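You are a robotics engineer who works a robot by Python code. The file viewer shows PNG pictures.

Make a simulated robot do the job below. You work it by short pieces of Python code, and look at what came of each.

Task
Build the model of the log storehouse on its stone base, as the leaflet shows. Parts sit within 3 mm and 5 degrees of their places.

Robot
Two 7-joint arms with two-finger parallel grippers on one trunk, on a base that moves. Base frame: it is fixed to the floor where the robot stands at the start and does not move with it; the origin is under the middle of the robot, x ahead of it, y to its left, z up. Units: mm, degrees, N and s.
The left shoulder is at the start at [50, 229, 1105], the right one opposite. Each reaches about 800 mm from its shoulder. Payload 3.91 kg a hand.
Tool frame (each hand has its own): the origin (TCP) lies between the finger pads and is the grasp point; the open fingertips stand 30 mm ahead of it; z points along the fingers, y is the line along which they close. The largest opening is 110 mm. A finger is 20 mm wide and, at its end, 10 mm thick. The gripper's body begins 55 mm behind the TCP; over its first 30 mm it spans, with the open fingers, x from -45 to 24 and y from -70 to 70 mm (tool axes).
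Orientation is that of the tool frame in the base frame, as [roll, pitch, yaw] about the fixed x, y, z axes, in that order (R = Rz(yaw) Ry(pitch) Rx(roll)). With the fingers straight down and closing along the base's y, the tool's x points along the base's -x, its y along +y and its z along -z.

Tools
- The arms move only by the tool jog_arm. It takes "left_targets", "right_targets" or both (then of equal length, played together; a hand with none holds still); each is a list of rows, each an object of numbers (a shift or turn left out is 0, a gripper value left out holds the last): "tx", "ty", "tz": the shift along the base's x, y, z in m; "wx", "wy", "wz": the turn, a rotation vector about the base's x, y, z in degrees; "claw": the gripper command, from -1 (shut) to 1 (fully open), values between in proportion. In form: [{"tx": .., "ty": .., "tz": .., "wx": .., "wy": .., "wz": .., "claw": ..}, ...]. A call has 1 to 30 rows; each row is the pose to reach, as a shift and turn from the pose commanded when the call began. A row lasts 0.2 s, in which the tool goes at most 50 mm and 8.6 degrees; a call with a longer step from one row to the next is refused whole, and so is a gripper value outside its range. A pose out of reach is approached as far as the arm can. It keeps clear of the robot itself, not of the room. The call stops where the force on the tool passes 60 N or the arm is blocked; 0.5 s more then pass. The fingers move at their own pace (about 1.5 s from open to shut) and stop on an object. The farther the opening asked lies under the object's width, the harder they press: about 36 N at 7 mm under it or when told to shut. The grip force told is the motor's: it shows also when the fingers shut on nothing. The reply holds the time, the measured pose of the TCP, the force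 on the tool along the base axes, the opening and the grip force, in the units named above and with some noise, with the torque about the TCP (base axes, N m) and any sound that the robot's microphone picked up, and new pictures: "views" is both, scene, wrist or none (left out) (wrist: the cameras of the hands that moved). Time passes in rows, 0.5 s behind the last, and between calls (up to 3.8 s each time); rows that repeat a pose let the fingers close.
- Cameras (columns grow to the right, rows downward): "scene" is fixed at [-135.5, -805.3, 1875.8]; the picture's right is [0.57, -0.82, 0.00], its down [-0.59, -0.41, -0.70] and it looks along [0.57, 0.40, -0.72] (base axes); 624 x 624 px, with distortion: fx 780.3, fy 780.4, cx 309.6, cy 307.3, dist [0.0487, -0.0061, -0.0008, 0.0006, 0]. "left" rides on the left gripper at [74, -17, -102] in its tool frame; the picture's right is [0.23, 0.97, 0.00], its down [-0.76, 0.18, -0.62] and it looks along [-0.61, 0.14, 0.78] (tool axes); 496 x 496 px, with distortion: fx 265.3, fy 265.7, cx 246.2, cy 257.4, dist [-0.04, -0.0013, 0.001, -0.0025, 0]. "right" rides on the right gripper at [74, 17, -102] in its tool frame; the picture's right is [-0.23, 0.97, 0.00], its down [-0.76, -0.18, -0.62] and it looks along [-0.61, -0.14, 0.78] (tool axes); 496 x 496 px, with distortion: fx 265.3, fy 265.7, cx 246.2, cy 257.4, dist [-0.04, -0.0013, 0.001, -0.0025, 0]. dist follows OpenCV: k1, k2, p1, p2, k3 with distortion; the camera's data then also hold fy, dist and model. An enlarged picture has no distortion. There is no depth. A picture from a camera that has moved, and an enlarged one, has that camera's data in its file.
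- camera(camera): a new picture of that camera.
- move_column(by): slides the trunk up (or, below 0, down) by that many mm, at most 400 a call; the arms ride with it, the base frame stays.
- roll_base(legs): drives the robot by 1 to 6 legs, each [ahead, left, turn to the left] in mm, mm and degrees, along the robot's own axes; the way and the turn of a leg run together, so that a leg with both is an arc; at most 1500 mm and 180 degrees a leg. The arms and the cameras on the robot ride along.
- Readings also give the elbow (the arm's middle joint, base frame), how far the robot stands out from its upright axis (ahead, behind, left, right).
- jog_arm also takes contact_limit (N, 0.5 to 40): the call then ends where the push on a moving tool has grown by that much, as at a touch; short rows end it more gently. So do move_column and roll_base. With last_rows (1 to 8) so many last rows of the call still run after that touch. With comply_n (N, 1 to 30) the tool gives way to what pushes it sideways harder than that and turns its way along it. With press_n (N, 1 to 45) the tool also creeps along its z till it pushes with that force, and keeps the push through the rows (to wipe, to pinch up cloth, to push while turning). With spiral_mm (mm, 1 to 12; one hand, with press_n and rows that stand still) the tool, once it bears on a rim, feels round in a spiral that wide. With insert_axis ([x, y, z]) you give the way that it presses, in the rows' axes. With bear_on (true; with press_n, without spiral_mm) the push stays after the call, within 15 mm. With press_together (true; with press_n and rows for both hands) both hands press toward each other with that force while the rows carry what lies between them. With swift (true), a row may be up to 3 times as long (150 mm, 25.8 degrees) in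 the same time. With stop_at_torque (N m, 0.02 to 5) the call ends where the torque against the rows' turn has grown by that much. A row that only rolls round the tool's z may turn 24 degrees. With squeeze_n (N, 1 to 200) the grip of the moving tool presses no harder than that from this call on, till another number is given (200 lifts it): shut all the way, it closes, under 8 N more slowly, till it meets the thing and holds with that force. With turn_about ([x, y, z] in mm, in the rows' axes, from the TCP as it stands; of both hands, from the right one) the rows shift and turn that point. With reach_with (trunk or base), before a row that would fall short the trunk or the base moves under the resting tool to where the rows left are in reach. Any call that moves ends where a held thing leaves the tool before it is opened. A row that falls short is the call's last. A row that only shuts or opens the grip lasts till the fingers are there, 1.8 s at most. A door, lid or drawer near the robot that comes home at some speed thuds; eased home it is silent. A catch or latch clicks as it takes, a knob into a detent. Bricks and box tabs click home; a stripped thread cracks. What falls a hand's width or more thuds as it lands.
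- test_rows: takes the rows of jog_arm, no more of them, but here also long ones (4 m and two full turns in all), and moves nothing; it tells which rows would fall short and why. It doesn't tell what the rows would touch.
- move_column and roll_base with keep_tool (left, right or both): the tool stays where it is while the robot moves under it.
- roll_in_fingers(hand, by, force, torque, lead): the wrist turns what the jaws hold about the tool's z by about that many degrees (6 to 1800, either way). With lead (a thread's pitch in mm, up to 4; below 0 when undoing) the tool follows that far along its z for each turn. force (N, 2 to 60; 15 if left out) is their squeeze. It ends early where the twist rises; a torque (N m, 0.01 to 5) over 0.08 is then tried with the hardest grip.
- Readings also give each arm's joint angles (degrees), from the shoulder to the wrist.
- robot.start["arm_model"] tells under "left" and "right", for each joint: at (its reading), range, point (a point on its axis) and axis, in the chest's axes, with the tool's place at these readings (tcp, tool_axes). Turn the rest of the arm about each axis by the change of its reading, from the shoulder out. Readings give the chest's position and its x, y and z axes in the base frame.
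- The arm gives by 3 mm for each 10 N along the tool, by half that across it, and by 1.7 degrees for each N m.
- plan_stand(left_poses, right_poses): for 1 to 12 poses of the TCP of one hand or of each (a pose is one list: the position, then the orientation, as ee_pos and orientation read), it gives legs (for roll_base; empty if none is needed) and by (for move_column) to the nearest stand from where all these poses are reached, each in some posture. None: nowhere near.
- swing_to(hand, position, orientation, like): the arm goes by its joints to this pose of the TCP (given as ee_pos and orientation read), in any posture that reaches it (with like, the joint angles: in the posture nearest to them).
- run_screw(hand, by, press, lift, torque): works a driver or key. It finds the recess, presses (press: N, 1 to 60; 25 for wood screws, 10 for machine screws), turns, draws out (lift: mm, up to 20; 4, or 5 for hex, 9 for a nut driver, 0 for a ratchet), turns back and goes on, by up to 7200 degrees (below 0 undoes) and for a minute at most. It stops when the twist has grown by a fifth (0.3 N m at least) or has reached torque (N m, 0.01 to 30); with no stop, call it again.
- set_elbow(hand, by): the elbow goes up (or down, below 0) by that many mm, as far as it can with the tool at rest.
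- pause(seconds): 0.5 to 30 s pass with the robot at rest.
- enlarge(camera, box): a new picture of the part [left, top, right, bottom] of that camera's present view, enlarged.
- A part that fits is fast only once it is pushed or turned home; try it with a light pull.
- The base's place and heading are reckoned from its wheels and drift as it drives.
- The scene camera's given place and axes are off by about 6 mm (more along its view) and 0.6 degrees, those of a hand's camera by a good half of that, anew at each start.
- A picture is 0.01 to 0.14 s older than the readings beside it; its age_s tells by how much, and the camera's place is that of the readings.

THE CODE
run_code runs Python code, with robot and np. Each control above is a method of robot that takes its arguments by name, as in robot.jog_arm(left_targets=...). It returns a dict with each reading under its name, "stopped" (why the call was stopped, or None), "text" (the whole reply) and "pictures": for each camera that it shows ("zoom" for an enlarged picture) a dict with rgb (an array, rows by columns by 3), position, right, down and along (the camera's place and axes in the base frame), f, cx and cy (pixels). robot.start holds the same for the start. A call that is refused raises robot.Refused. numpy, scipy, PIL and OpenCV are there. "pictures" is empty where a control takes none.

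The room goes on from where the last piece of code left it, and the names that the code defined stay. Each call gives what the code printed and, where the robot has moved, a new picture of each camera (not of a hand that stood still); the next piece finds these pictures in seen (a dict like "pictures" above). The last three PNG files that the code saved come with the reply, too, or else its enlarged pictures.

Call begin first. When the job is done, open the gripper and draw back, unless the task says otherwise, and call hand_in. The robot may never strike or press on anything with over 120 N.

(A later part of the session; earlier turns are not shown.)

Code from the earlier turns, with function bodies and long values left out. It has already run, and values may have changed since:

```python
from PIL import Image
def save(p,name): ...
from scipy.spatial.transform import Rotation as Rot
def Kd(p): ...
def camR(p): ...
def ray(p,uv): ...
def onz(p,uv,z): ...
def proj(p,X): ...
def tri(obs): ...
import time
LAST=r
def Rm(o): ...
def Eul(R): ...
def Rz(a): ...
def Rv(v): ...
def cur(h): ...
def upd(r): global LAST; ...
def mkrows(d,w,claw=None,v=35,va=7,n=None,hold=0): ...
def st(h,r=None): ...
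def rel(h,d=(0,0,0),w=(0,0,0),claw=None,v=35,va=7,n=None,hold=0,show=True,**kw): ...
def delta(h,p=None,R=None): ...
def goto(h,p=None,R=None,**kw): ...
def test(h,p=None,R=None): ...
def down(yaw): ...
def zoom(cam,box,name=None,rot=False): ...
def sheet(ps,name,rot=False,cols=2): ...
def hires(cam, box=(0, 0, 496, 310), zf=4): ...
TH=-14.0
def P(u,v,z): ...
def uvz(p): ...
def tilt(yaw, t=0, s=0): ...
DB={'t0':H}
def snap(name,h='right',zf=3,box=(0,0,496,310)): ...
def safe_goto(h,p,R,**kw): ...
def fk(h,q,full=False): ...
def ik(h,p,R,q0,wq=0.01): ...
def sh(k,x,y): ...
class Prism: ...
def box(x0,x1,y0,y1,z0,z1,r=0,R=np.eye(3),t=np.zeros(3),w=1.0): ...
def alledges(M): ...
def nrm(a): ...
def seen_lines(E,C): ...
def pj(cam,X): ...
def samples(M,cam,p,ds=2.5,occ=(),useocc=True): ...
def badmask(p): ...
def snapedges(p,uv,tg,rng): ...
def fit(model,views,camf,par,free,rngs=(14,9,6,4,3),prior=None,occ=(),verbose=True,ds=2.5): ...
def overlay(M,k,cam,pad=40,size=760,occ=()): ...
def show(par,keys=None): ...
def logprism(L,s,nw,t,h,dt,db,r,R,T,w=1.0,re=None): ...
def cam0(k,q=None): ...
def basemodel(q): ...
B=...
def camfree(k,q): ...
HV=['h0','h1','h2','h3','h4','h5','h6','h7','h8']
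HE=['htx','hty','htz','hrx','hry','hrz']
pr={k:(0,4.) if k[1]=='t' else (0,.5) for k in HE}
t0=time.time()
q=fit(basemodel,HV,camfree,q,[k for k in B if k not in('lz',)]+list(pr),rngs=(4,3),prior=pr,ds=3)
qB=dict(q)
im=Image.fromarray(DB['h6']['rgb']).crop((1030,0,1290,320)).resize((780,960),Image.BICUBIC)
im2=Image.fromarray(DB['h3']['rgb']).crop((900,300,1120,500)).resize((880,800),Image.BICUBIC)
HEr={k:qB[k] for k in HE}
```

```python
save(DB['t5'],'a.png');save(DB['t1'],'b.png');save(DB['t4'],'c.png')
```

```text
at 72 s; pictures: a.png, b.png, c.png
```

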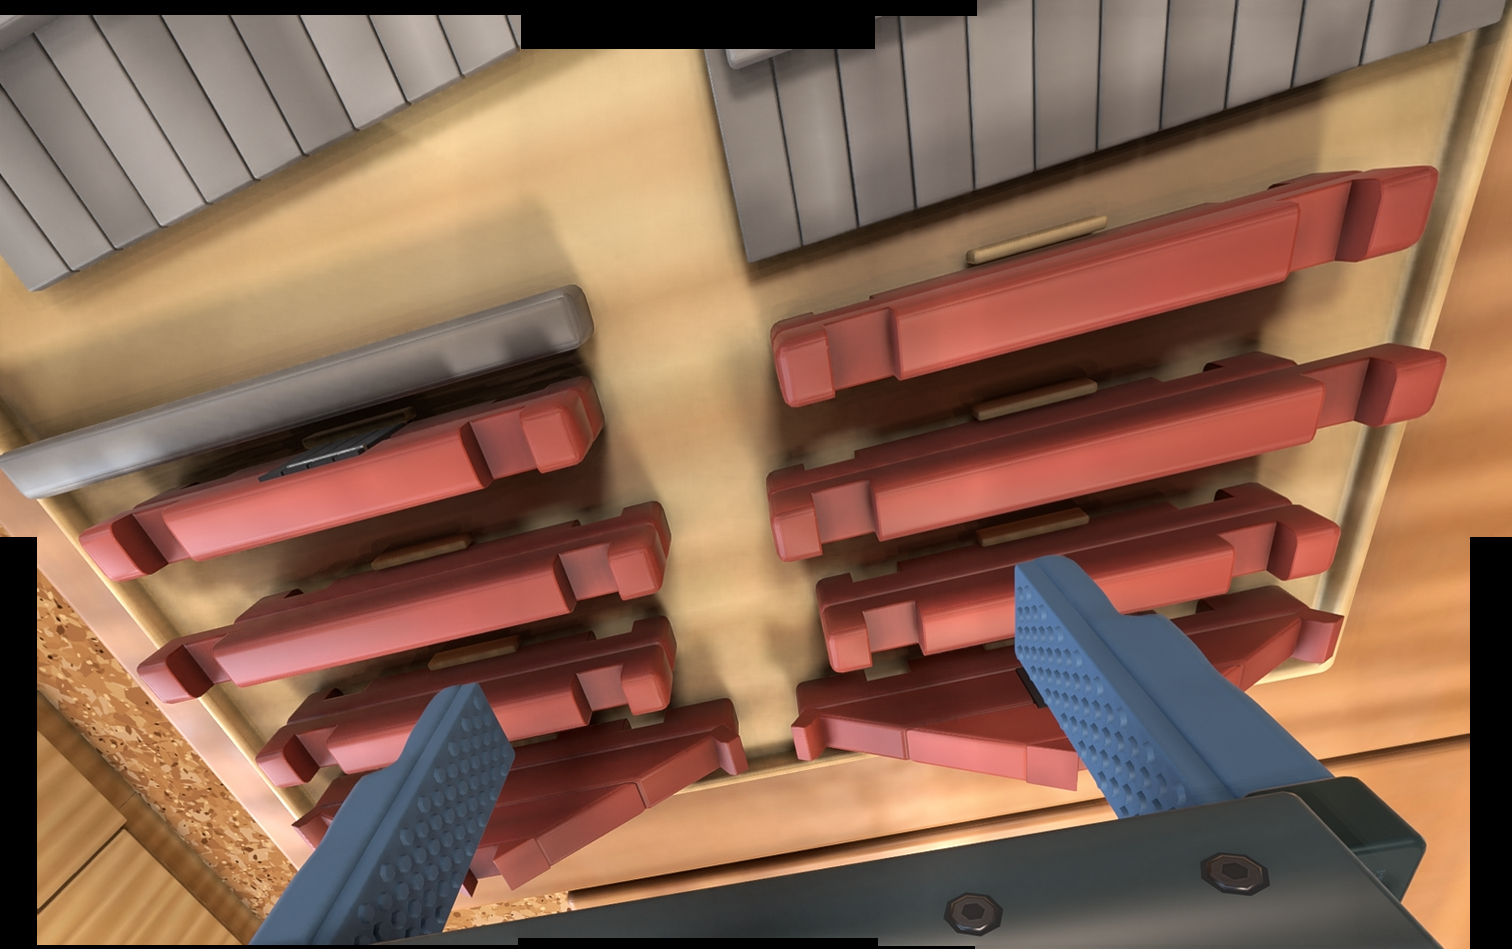

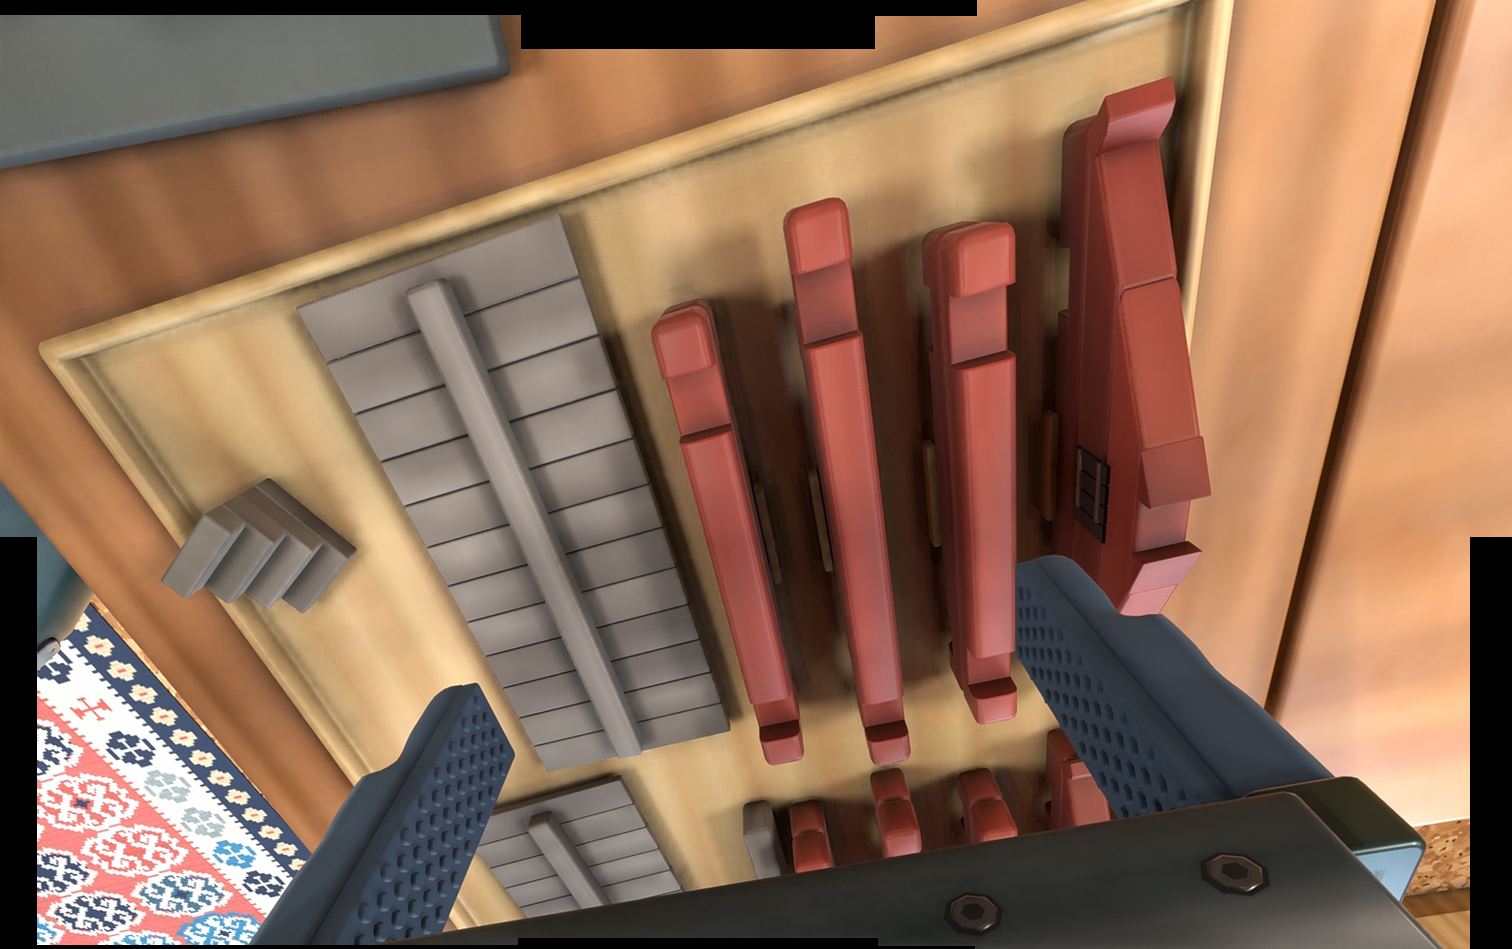

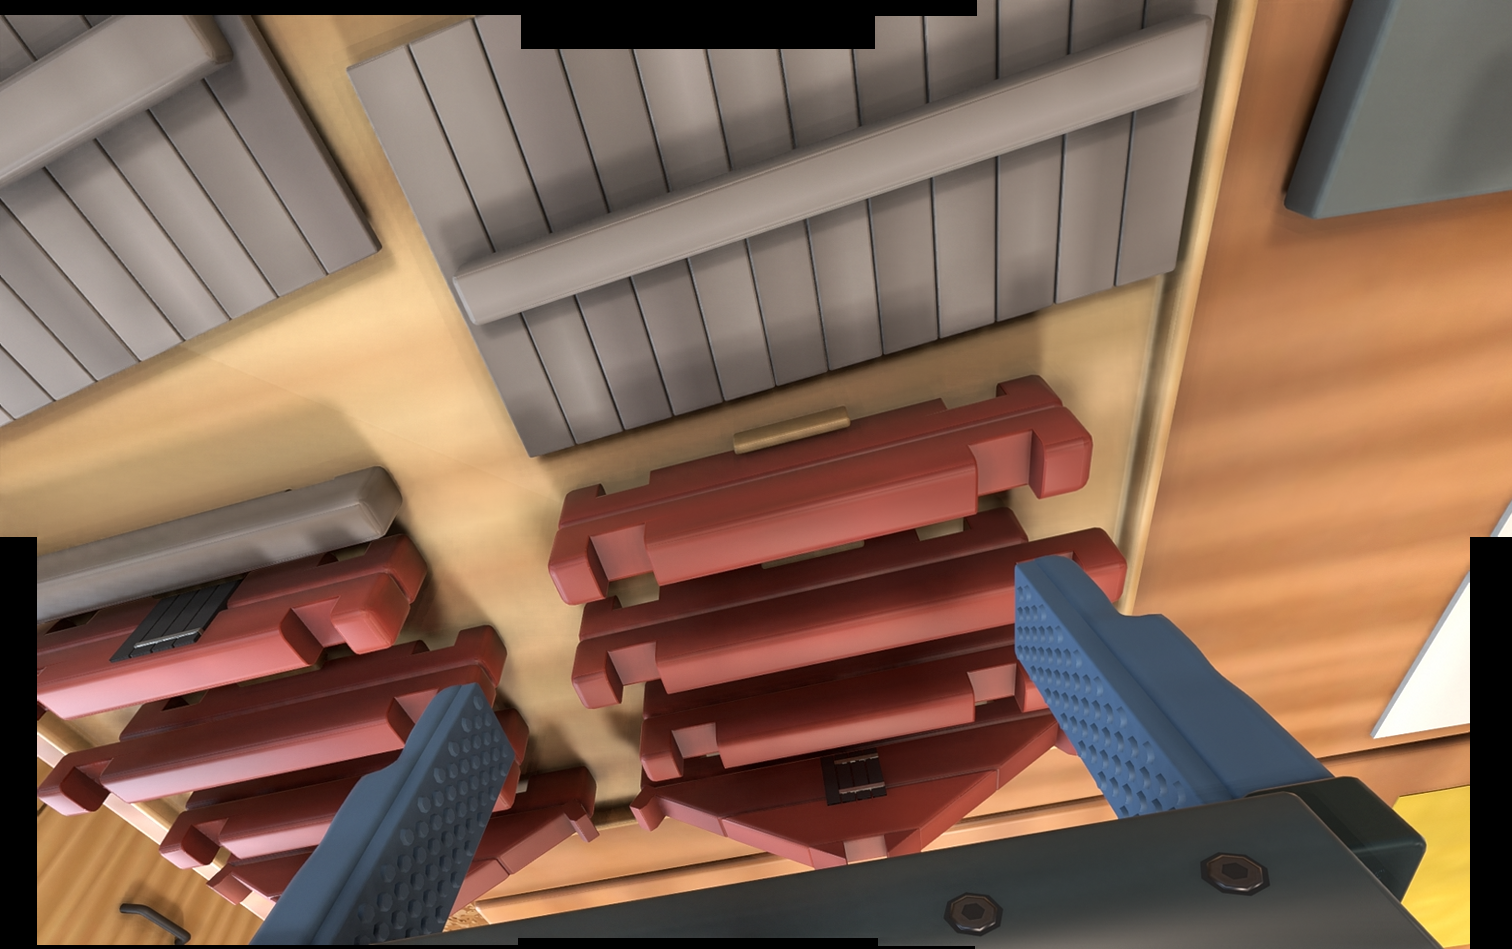

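```python
def camhe(k,q=None):
    qq=dict(HEr if DB[k].get('cam','right')=='right' else HEl if DB[k]['cam']=='left' else HEs);qq.update({a:b for a,b in (q or {}).items() if a.startswith(k)});return camfree(k,qq)
def onzc(k,uv,z,q=None):
    R,C,f,cx,cy=camhe(k,q);v=R.T@np.array([(uv[0]-cx)/f,(uv[1]-cy)/f,1]);return C+v*(z-C[2])/v[2]
def tric(obs,q=None):
    A=np.zeros((3,3));b=np.zeros(3);rs=[]
    for k,uv in obs:
        R,C,f,cx,cy=camhe(k,q);v=nrm(R.T@np.array([(uv[0]-cx)/f,(uv[1]-cy)/f,1]));M=np.eye(3)-np.outer(v,v);A+=M;b+=M@C;rs.append((C,M))
    X=np.linalg.solve(A,b); return X,[round(float(np.linalg.norm(M@(X-o))),1) for o,M in rs]
def halflog(y0,y1,cs,nw,t,z0,z1,d,top,r,R,T,w=1.0):
    pts=[];  # (point, radius at vertex, radius of the side that leaves it)
    pts.append(((y0,z0),r,r))
    if not top:
        for c in sorted(cs): pts+=[((c-nw/2,z0),0,0),((c-nw/2,z0+d),0,0),((c+nw/2,z0+d),0,0),((c+nw/2,z0),0,r)]
    pts+=[((y1,z0),r,r),((y1,z1),r,r)]
    if top:
        for c in sorted(cs)[::-1]: pts+=[((c+nw/2,z1),0,0),((c+nw/2,z1-d),0,0),((c-nw/2,z1-d),0,0),((c-nw/2,z1),0,r)]
    pts.append(((y0,z1),r,r))
    rs=[p[2] for p in pts]
    if top: rs[0]=-1
    else: rs[-2]=-1
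    return Prism([p[0] for p in pts],-t/2,t/2,rs,[p[1] for p in pts],R,T,w)
G=dict(L=154.2,s=110.1,nw=17.27,t=16,H=47.5,dt=11.55,db=11.55,r=3.8,J=18.)
def wall(R,T,jet=0,g=None,w=1.0):  # origin: bottom centre; y along the log; jet=+1/-1: overhang at that end
    g=g or G;L,s=g['L'],g['s'];a=g['J']*min(jet,0);b=g['J']*max(jet,0)
    return [halflog(-L/2,L/2,[-s/2,s/2],g['nw'],g['t'],0,g['H']/2,g['db'],False,g['r'],R,T,w),halflog(-L/2+a,L/2+b,[-s/2+a,s/2+b],g['nw'],g['t'],g['H']/2,g['H'],g['dt'],True,g['r'],R,T,w)]
print(tric([('t5',(900,378)),('t4',(660,586)),('t0',(667,560))]),tric([('t5',(1288,274)),('t4',(975,511)),('t1',(727,428))]))
for n,uv in dict(L1=(1088,295),L2=(1090,463),L3=(1075,592),R1=(328,493),R2=(397,622),R3=(462,728)).items(): print(n,uvz(onzc('t5',uv,802)))
```

```text
(array([ 684.5 , -406.77,  798.3 ]), [0.2, 1.4, 1.2]) (array([ 706.21, -315.98,  799.46]), [1.3, 1.2, 0.3])
L1 [ 755.05 -182.94  802.  ]
L2 [ 795.43 -180.42  802.  ]
L3 [ 833.48 -182.95  802.  ]
R1 [ 752.23 -389.89  802.  ]
R2 [ 792.32 -391.49  802.  ]
R3 [ 833.87 -390.3   802.  ]
at 72 s; pictures: none, as the robot has not moved
```

```python
W0=dict(L1=(755,-183,0),L2=(795.4,-189,1),L3=(833.5,-183,0),R1=(752.2,-390,0),R2=(792.3,-383,-1),R3=(833.9,-390.3,0))
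T0=dict(G);T0['zt']=754.6
for n,(u,v,j) in W0.items(): T0.update({n+'u':u,n+'v':v,n+'a':0.,n+'s':110.1})
def traymodel(q,names=None):
    M=[]
    for n in (names or W0):
        g=dict(q);g['s']=q[n+'s'];g['L']=q['L']+q[n+'s']-110.1
        M+=wall(Rz(TH+q[n+'a']),P(q[n+'u'],q[n+'v'],q['zt']),W0[n][2],g)
    return M
TV=['t0','t1','t2','t3','t4','t5']
prt={}
for k in TV:
    for n in ('tx','ty','tz'): prt[k+n]=(0,.6)
    for n in ('rx','ry','rz'): prt[k+n]=(0,.08)
T0.update({k:0 for k in prt})
t0=time.time()
qT=fit(traymodel,TV,camhe,T0,[n+c for n in W0 for c in 'uva']+['J'],rngs=(14,10),ds=6)
qT=fit(traymodel,TV,camhe,qT,[n+c for n in W0 for c in 'uvas']+['J','H','zt','nw','dt','db']+list(prt),rngs=(7,4),prior=prt,ds=6)
print(time.time()-t0);show(qT,[k for k in T0 if k not in prt])
sheet([overlay(traymodel(qT),k,camhe(k,qT),size=900) for k in ('t1','t2','t4','t5')],'a.png')
```

```text
fit {'t0': (568, 0.88), 't1': (338, 1.61), 't2': (282, 0.86), 't3': (313, 3.55), 't4': (408, 3.22), 't5': (557, 1.76)}
fit {'t0': (565, 0.16), 't1': (338, 0.21), 't2': (282, 0.18), 't3': (303, 0.29), 't4': (406, 0.23), 't5': (553, 0.2)}
13.405261278152466
{'L': 154.2, 's': 110.1, 'nw': 17.32, 't': 16.0, 'H': 48.06, 'dt': 11.64, 'db': 12.19, 'r': 3.8, 'J': 24.91, 'zt': 753.96, 'L1u': 755.26, 'L1v': -182.76, 'L1a': -0.37, 'L1s': 110.2, 'L2u': 796.31, 'L2v': -193.03, 'L2a': -0.38, 'L2s': 110.36, 'L3u': 837.45, 'L3v': -183.33, 'L3a': -0.38, 'L3s': 110.25, 'R1u': 753.73, 'R1v': -393.09, 'R1a': -0.43, 'R1s': 110.17, 'R2u': 794.95, 'R2v': -383.47, 'R2a': -0.44, 'R2s': 110.33, 'R3u': 835.95, 'R3v': -393.7, 'R3a': -0.5, 'R3s': 110.18}
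at 72 s; pictures: a.png
```

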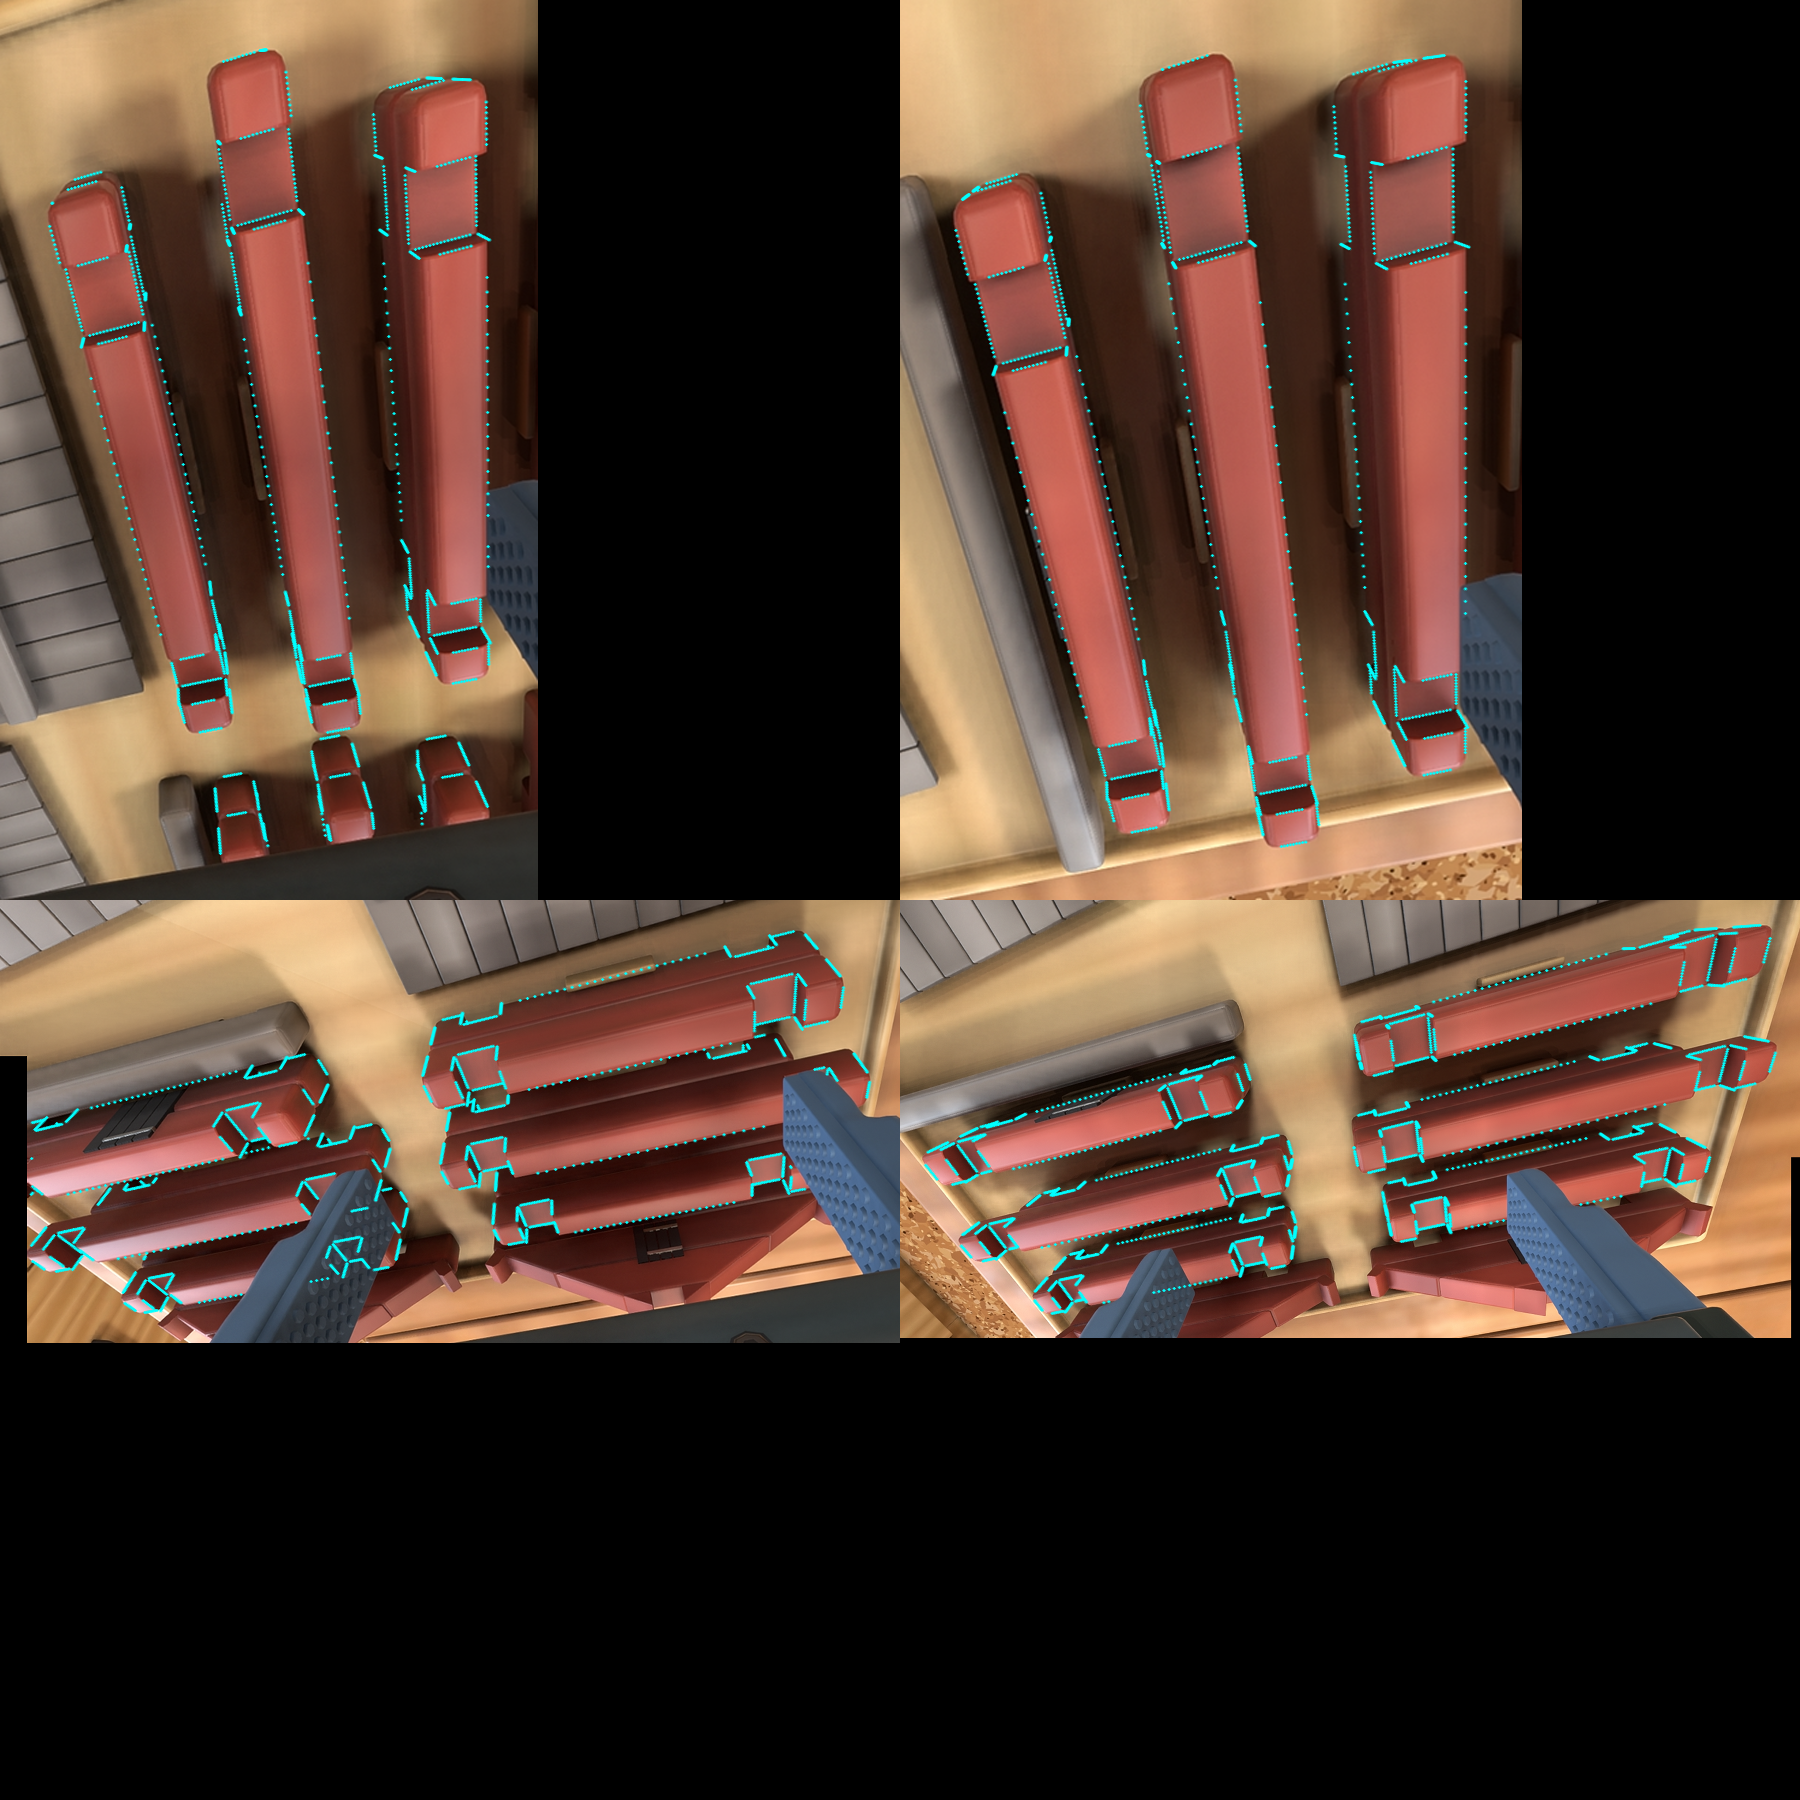

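```python
G.update(H=48.0,J=25.0,nw=17.3,dt=11.65,db=12.1,s=110.2)
RH=Rz(qB['yaw']);TH0=np.array([qB['x'],qB['y'],qB['z']])
def Hp(a,b,z): return TH0+RH@np.array([a,b,z],float)
def toH(p): return (np.array(p)-TH0)@RH
goto('right',P(700,-250,920),tilt(-60,0),show=False)
print(LAST['left_joint angles'])
print(test('left',[590,135,935],tilt(-85,42)))
if safe_goto('left',[590,135,935],tilt(-85,42)):
    print(LAST['left_joint angles'],LAST['left_elbow'],toH(cur('left')[0]))
```

```text
[51.0, 84.9, -19.6, 130.8, -81.7, 98.8, -149.8]
left hand would fall short: row 5, 6, 7, 8, 9, 10, 11, 12, 13 (row 5: joint 7 at its end (1 is at the shoulder); short by 10.0 mm and 3.0 degrees; another posture of the arm reaches the last pose; with reach_with the robot looks for a place from which the rows are in reach)
NOT MOVED left hand would fall short: row 5, 6, 7, 8, 9, 10, 11, 12, 13 (row 5: joint 7 at its end (1 is at the shoulder); short by 10.0 mm and 3.0 degrees; another posture of the arm reaches the last pose; with reach_with the robot looks for a place from which the rows are in reach)
at 74 s; pictures: scene, right
```

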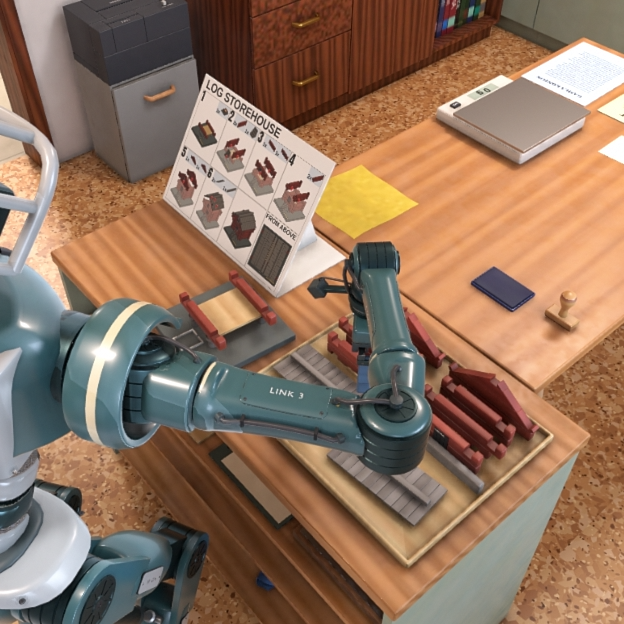

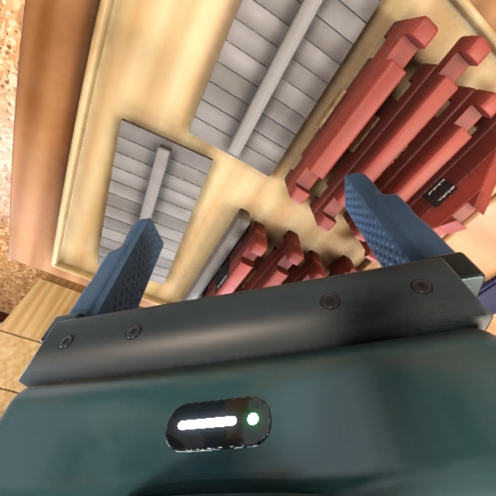

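```python
for yaw in (-85,-70,-55):
  for q0 in ([70,50,-60,100,-80,80,160],[70,50,-60,100,-80,80,-160]):
    q,e=ik('left',np.array([590,135,935.]),tilt(yaw,42),np.array(q0,float));print(yaw,q,round(e,1),fk('left',q,True)[2][3])
```

```text
-85 [ 63.49  37.13 -59.52  87.42 -76.25  79.33 121.46] 0.0 [ 305.67  374.72 1021.7 ]
-85 [ 114.74   23.77 -147.     86.56 -164.    -44.25 -114.6 ] 58.8 [ 354.3   328.11 1233.  ]
-70 [ 62.08  42.06 -60.66  96.61 -82.63  68.77 138.58] 0.0 [ 283.66  390.51 1023.02]
-70 [ 117.9    28.08 -147.     96.78 -164.    -28.15 -106.67] 44.7 [ 334.35  344.47 1243.23]
-55 [ 61.28  45.42 -62.19 104.89 -93.76  61.14 159.3 ] 0.0 [ 268.36  400.31 1025.17]
-55 [ 121.03   34.4  -142.46  114.07  -90.03    7.65 -172.  ] 45.1 [ 306.26  366.28 1249.46]
at 74 s; pictures: none, as the robot has not moved
```

```python
goto('left',[420,300,1060],down(0),show=False)
rel('left',w=(0,0,140),show=False);rel('left',w=(0,0,135),show=False);print(LAST['left_joint angles'])
if safe_goto('left',[590,135,935],tilt(-85,42)):
    print(LAST['left_joint angles'],LAST['left_elbow'],toH(cur('left')[0]))
```

```text
[86.6, 66.1, -60.9, 117.4, -78.6, 113.7, 132.2]
left t 85.3 pos [592.7, 133.3, 937.7] ori [-179.6, 41.7, 95.2] F [-0.2, -0.3, -0.3] T [0.01, 0.04, 0.0] open 109.9 grip 0.0 stopped None
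[67.9, 38.1, -65.9, 86.9, -72.4, 76.3, 120.8] [310.1, 376.3, 1036.2] [-125.21  195.87  171.06]
at 85 s; pictures: scene, left
```

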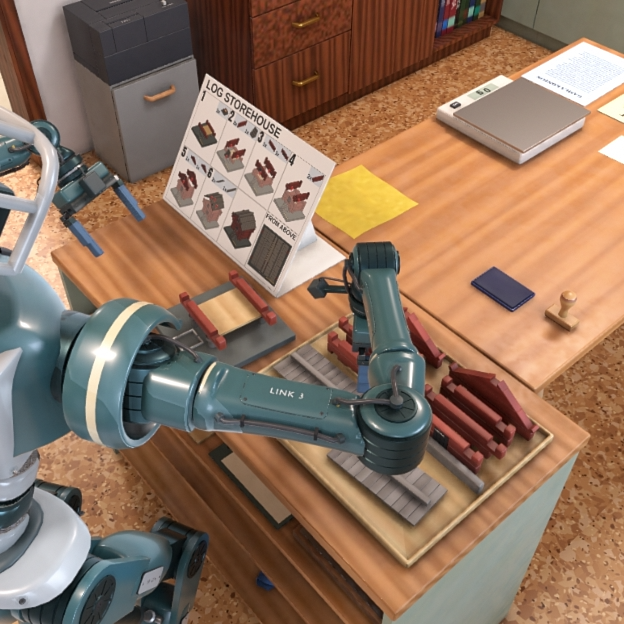

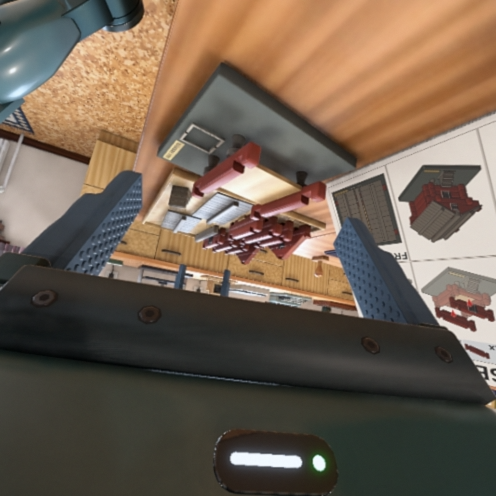

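```python
def claw(mm): return -1+2*mm/110
def setopen(h,mm,**kw):
    r=upd(robot.jog_arm(**{h+'_targets':[dict(claw=float(claw(mm)))]*2},**kw));st(h);return r
setopen('right',28)
goto('right',Hp(0,-100,170),down(-20.66),show=False)
goto('right',Hp(0,0,120),down(-110.66))
snap('f1');snap('l1','left',zf=5,box=(150,50,360,290))
HEl={k:0 for k in HE}
prl={'l1'+n:(0,4.) for n in ('tx','ty','tz')};prl.update({'l1'+n:(0,.6) for n in ('rx','ry','rz')})
q=dict(qB);q.update({k:0 for k in prl})
q=fit(basemodel,['l1'],camhe,q,list(prl),rngs=(25,16,8,4,3),prior=prl,ds=3);show(q,prl)
save(DB['l1'],'a.png');save(DB['f1'],'b.png');overlay(basemodel(q),'l1',camhe('l1',q)).save('c.png')
```

```text
right t 86.9 pos [617.0, -411.8, 918.2] ori [-179.8, -0.4, 120.1] F [0.7, 0.2, 0.2] T [-0.01, 0.0, 0.01] open 28.1 grip 0.2 stopped None
right t 91.8 pos [640.0, -95.7, 886.0] ori [-179.7, 0.2, 69.2] F [-0.2, -0.1, 0.2] T [-0.03, 0.02, 0.0] open 28.1 grip 0.0 stopped None
f1 tcp uvz [644.26  61.9  886.3 ] ori [-179.9    0.1   69.4] cam in tool [ 73.51  19.35 -99.66] chest [144.8, -90.9, 1122.8]
l1 tcp uvz [543.43 271.64 937.8 ] ori [-179.8   41.6   95.2] cam in tool [ 75.73 -19.28 -99.93] chest [144.8, -90.9, 1122.8]
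fit {'l1': (405, 0.21)}
{'l1tx': 5.78, 'l1ty': -3.04, 'l1tz': 1.33, 'l1rx': 0.24, 'l1ry': 0.84, 'l1rz': -0.16}
at 93 s; pictures: scene, right, a.png, b.png, c.png
```

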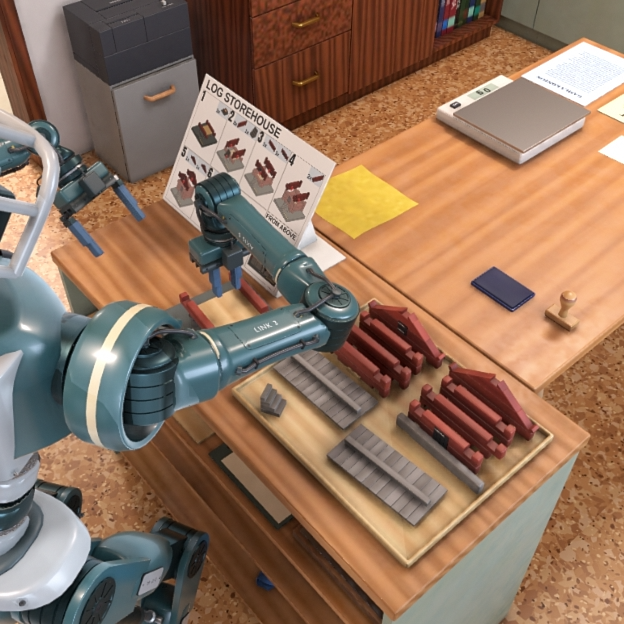

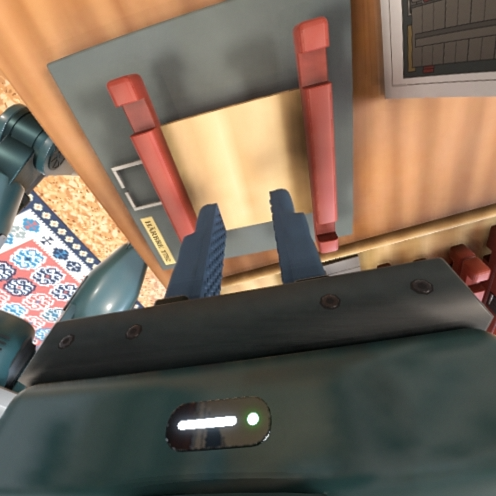

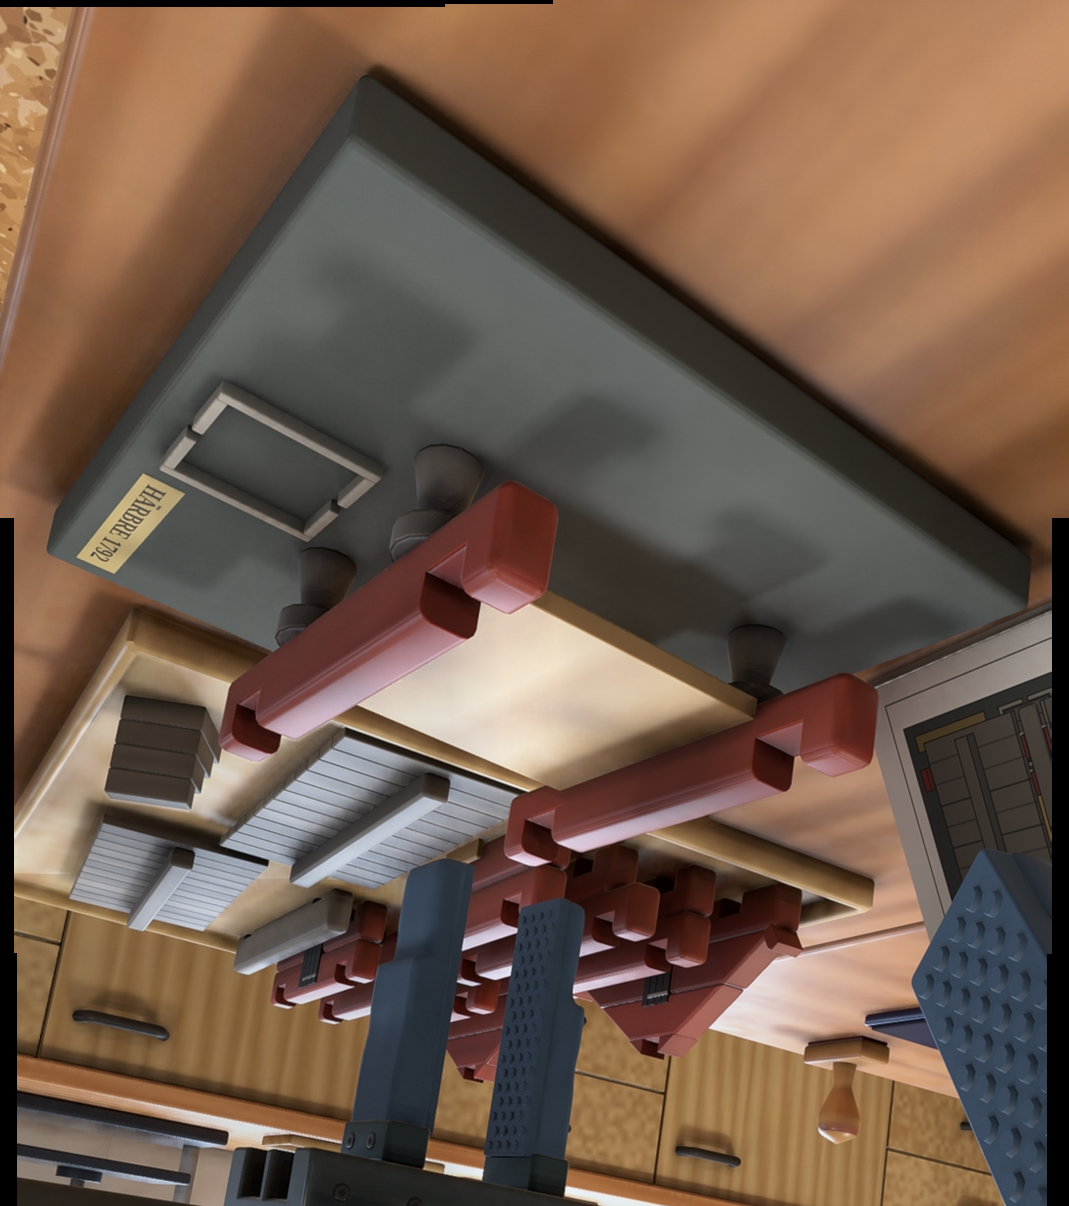

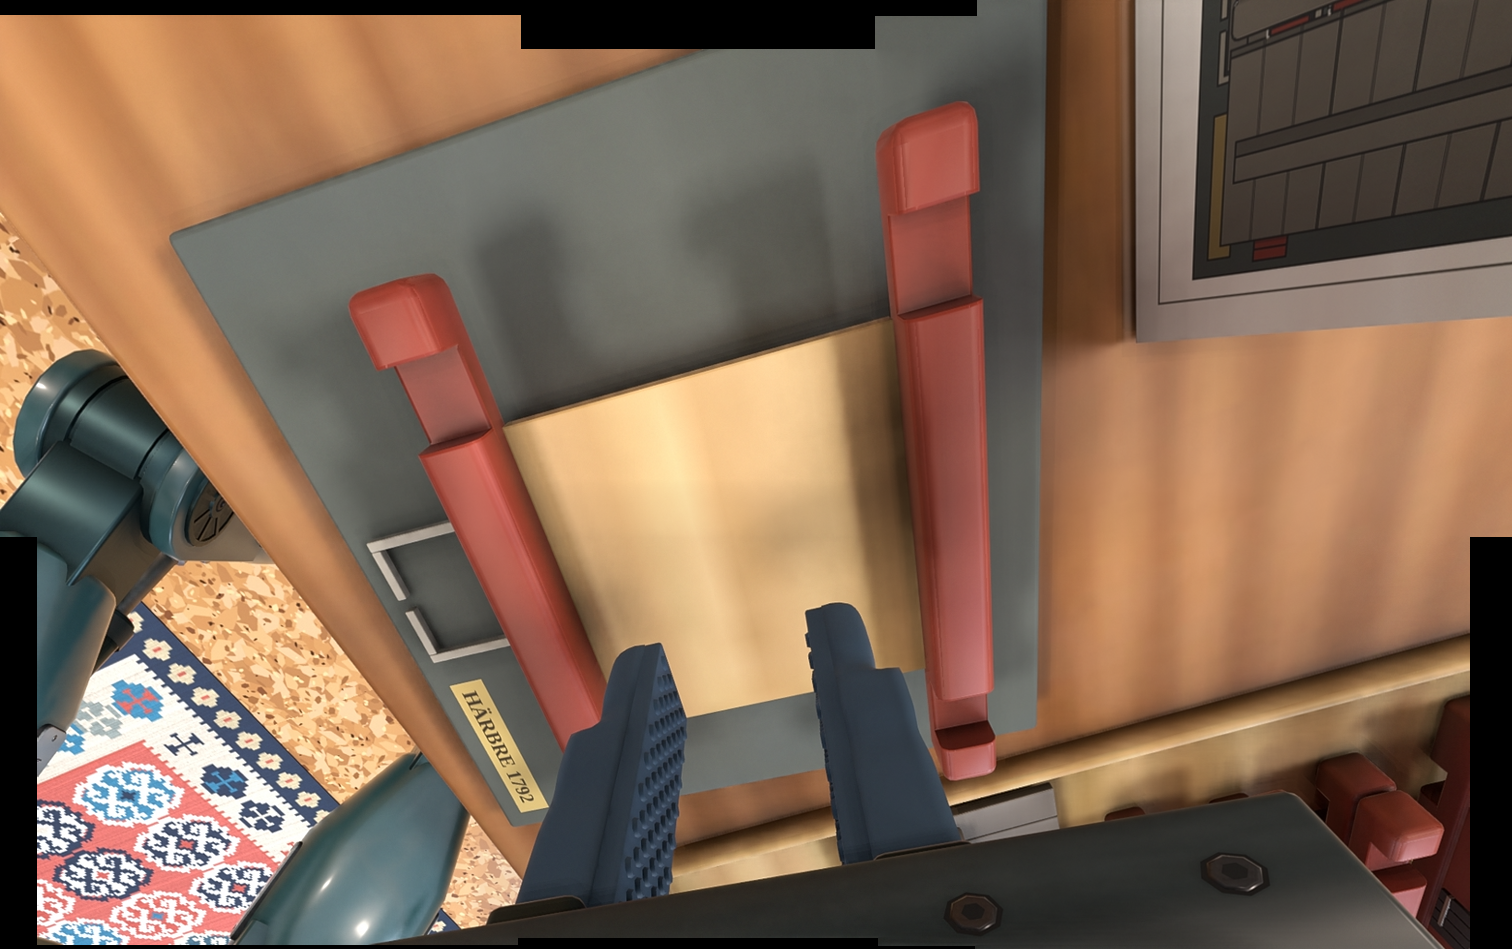

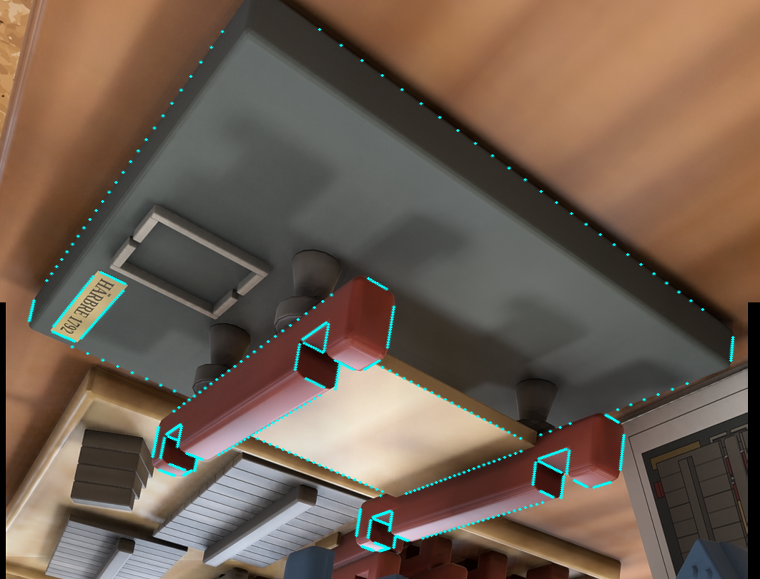

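```python
Rl=camR(DB['l1']);HEl=dict(zip(HE,list(Rl@np.array([q['l1tx'],q['l1ty'],q['l1tz']]))+[q['l1rx'],q['l1ry'],q['l1rz']]))
CT=np.mean([DB[k]['Rt'].T@(camfree(k,qB)[1]-DB[k]['tcp']) for k in HV],0)
RCT=Rot.from_matrix([camfree(k,qB)[0]@DB[k]['Rt'] for k in HV]).mean().as_matrix()
print(CT)
def toolpose(k,q=None):
    R,C,*_=camhe(k,q);Rt=R.T@RCT;return C-Rt@CT,Rt
def vprior(k,st_=.7,sr=.1):
    d={k+n:(0,st_) for n in ('tx','ty','tz')};d.update({k+n:(0,sr) for n in ('rx','ry','rz')});return d
pf=vprior('f1');q=dict(qB);q.update({k:0 for k in pf});q=fit(basemodel,['f1'],camhe,q,list(pf),rngs=(10,5,3),prior=pf)
tp,Rt=toolpose('f1',q);print(tp-DB['f1']['tcp'])
for o in [[('f1',(806,608)),('l1',(557,898))],[('f1',(661,644)),('l1',(473,866))]]:
    X,e=tric(o,q);print(Rt.T@(X-tp),e)
n='L1';yaw=TH+qT[n+'a']-90
goto('right',P(720,-100,900),down(yaw),show=False)
goto('right',P(qT[n+'u'],qT[n+'v'],754+48+42),down(yaw))
snap('g1')
def fitlog(k,n,jet=0):
    q={'u':qT[n+'u'],'v':qT[n+'v'],'a':qT[n+'a'],'z':754.}
    mod=lambda q: wall(Rz(TH+q['a']),P(q['u'],q['v'],q['z']),jet)
    q=fit(mod,[k],camhe,q,['u','v','a','z'],rngs=(14,8,4,3),prior={'z':1.0});show(q)
    overlay(mod(q),k,camhe(k,q)).save('a.png')
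    tp,Rt=toolpose(k);print('tool',uvz(tp),Eul(Rt));return q,tp,Rt
q,tp,Rt=fitlog('g1','L1')
```

```text
[  73.56   17.05 -105.63]
fit {'f1': (447, 0.18)}
[ 1.53 -1.06 -0.87]
[ 9.87 14.65 30.72] [0.7, 0.7]
[  9.64 -15.35  30.88] [0.0, 0.0]
right t 96.4 pos [689.3, -359.7, 842.6] ori [179.7, 0.1, 75.8] F [-0.4, -0.2, 0.0] T [-0.01, 0.0, -0.01] open 28.1 grip 0.0 stopped None
g1 tcp uvz [ 755.8  -182.06  842.8 ] ori [179.6   0.1  75.9] cam in tool [  71.97   17.02 -100.41] chest [144.8, -90.9, 1122.8]
fit {'g1': (175, 0.19)}
{'u': 754.2, 'v': -183.93, 'a': -0.41, 'z': 753.54}
tool [ 755.94 -184.42  842.17] [179.63   0.18  75.87]
at 97 s; pictures: scene, right, a.png
```

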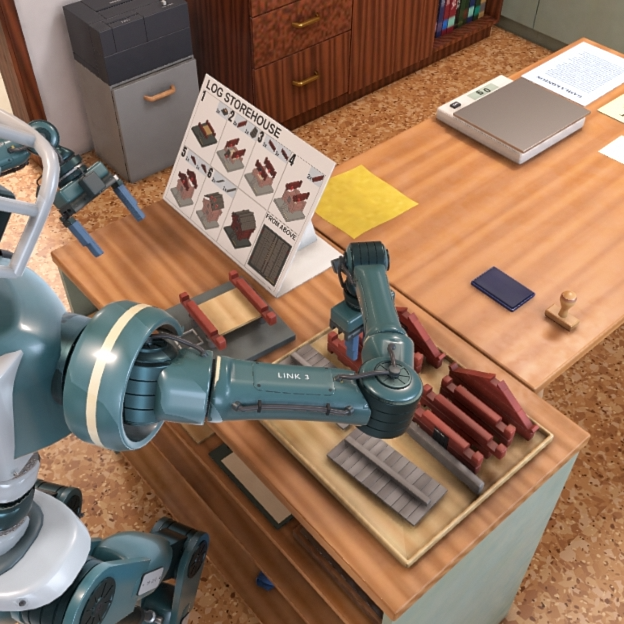

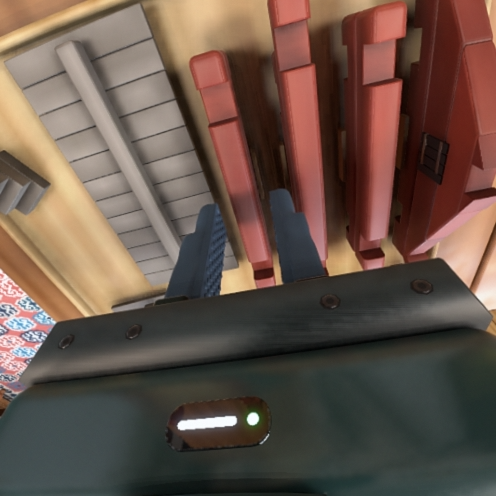

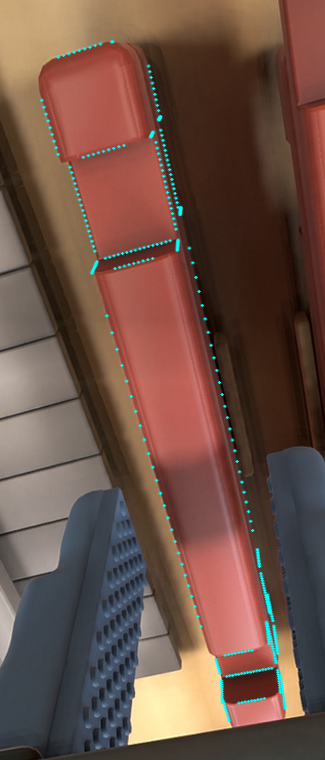

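```python
CT=CT+np.array([0,.35,0])
def move_true(tp,Rt,p,R,**kw):
    return rel('right',np.array(p)-tp,Rot.from_matrix(R@Rt.T).as_rotvec(degrees=True),**kw)
def grab(q,tp,Rt,dz,dv=0,lift=70):
    R=down(TH+q['a']-90);p=P(q['u'],q['v'],q['z']+dz)+Rz(TH+q['a'])@np.array([0,dv,0])
    move_true(tp,Rt,[p[0],p[1],tp[2]],R,hold=1)
    r=rel('right',(0,0,p[2]-tp[2]),v=8,contact_limit=6)
    if r['stopped']: return False
    upd(robot.jog_arm(right_targets=[dict(claw=-1.)]*3,squeeze_n=30));st('right')
    r=rel('right',(0,0,12),v=4,contact_limit=8)
    if r['stopped']: return False
    rel('right',(0,0,lift-12),v=15);return True
tp,Rt=toolpose('g1')
grab(q,tp,Rt,51)
```

```text
right t 97.6 pos [688.1, -360.0, 843.4] ori [-179.7, 0.4, 75.7] F [0.0, 0.6, 0.5] T [0.0, 0.02, -0.01] open 28.1 grip 0.1 stopped None
right t 99.6 pos [687.7, -358.5, 807.1] ori [-179.7, 0.3, 75.7] F [0.1, 0.1, 0.1] T [-0.02, 0.05, 0.01] open 28.1 grip 0.0 stopped None
right t 101.0 pos [687.5, -358.7, 806.7] ori [-180.0, 0.0, 75.9] F [-0.5, -0.3, -0.3] T [-0.01, -0.01, 0.02] open 15.3 grip 27.5 stopped None
right t 102.0 pos [686.7, -360.0, 819.0] ori [-180.0, 0.0, 75.9] F [-0.6, 0.3, 0.4] T [-0.02, 0.01, 0.0] open 15.3 grip 27.0 stopped None
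right t 103.3 pos [684.2, -359.4, 877.8] ori [-179.8, 0.1, 75.9] F [-0.2, 0.3, -1.4] T [0.03, -0.01, -0.04] open 15.3 grip 27.1 stopped None
at 103 s; pictures: scene, right
```

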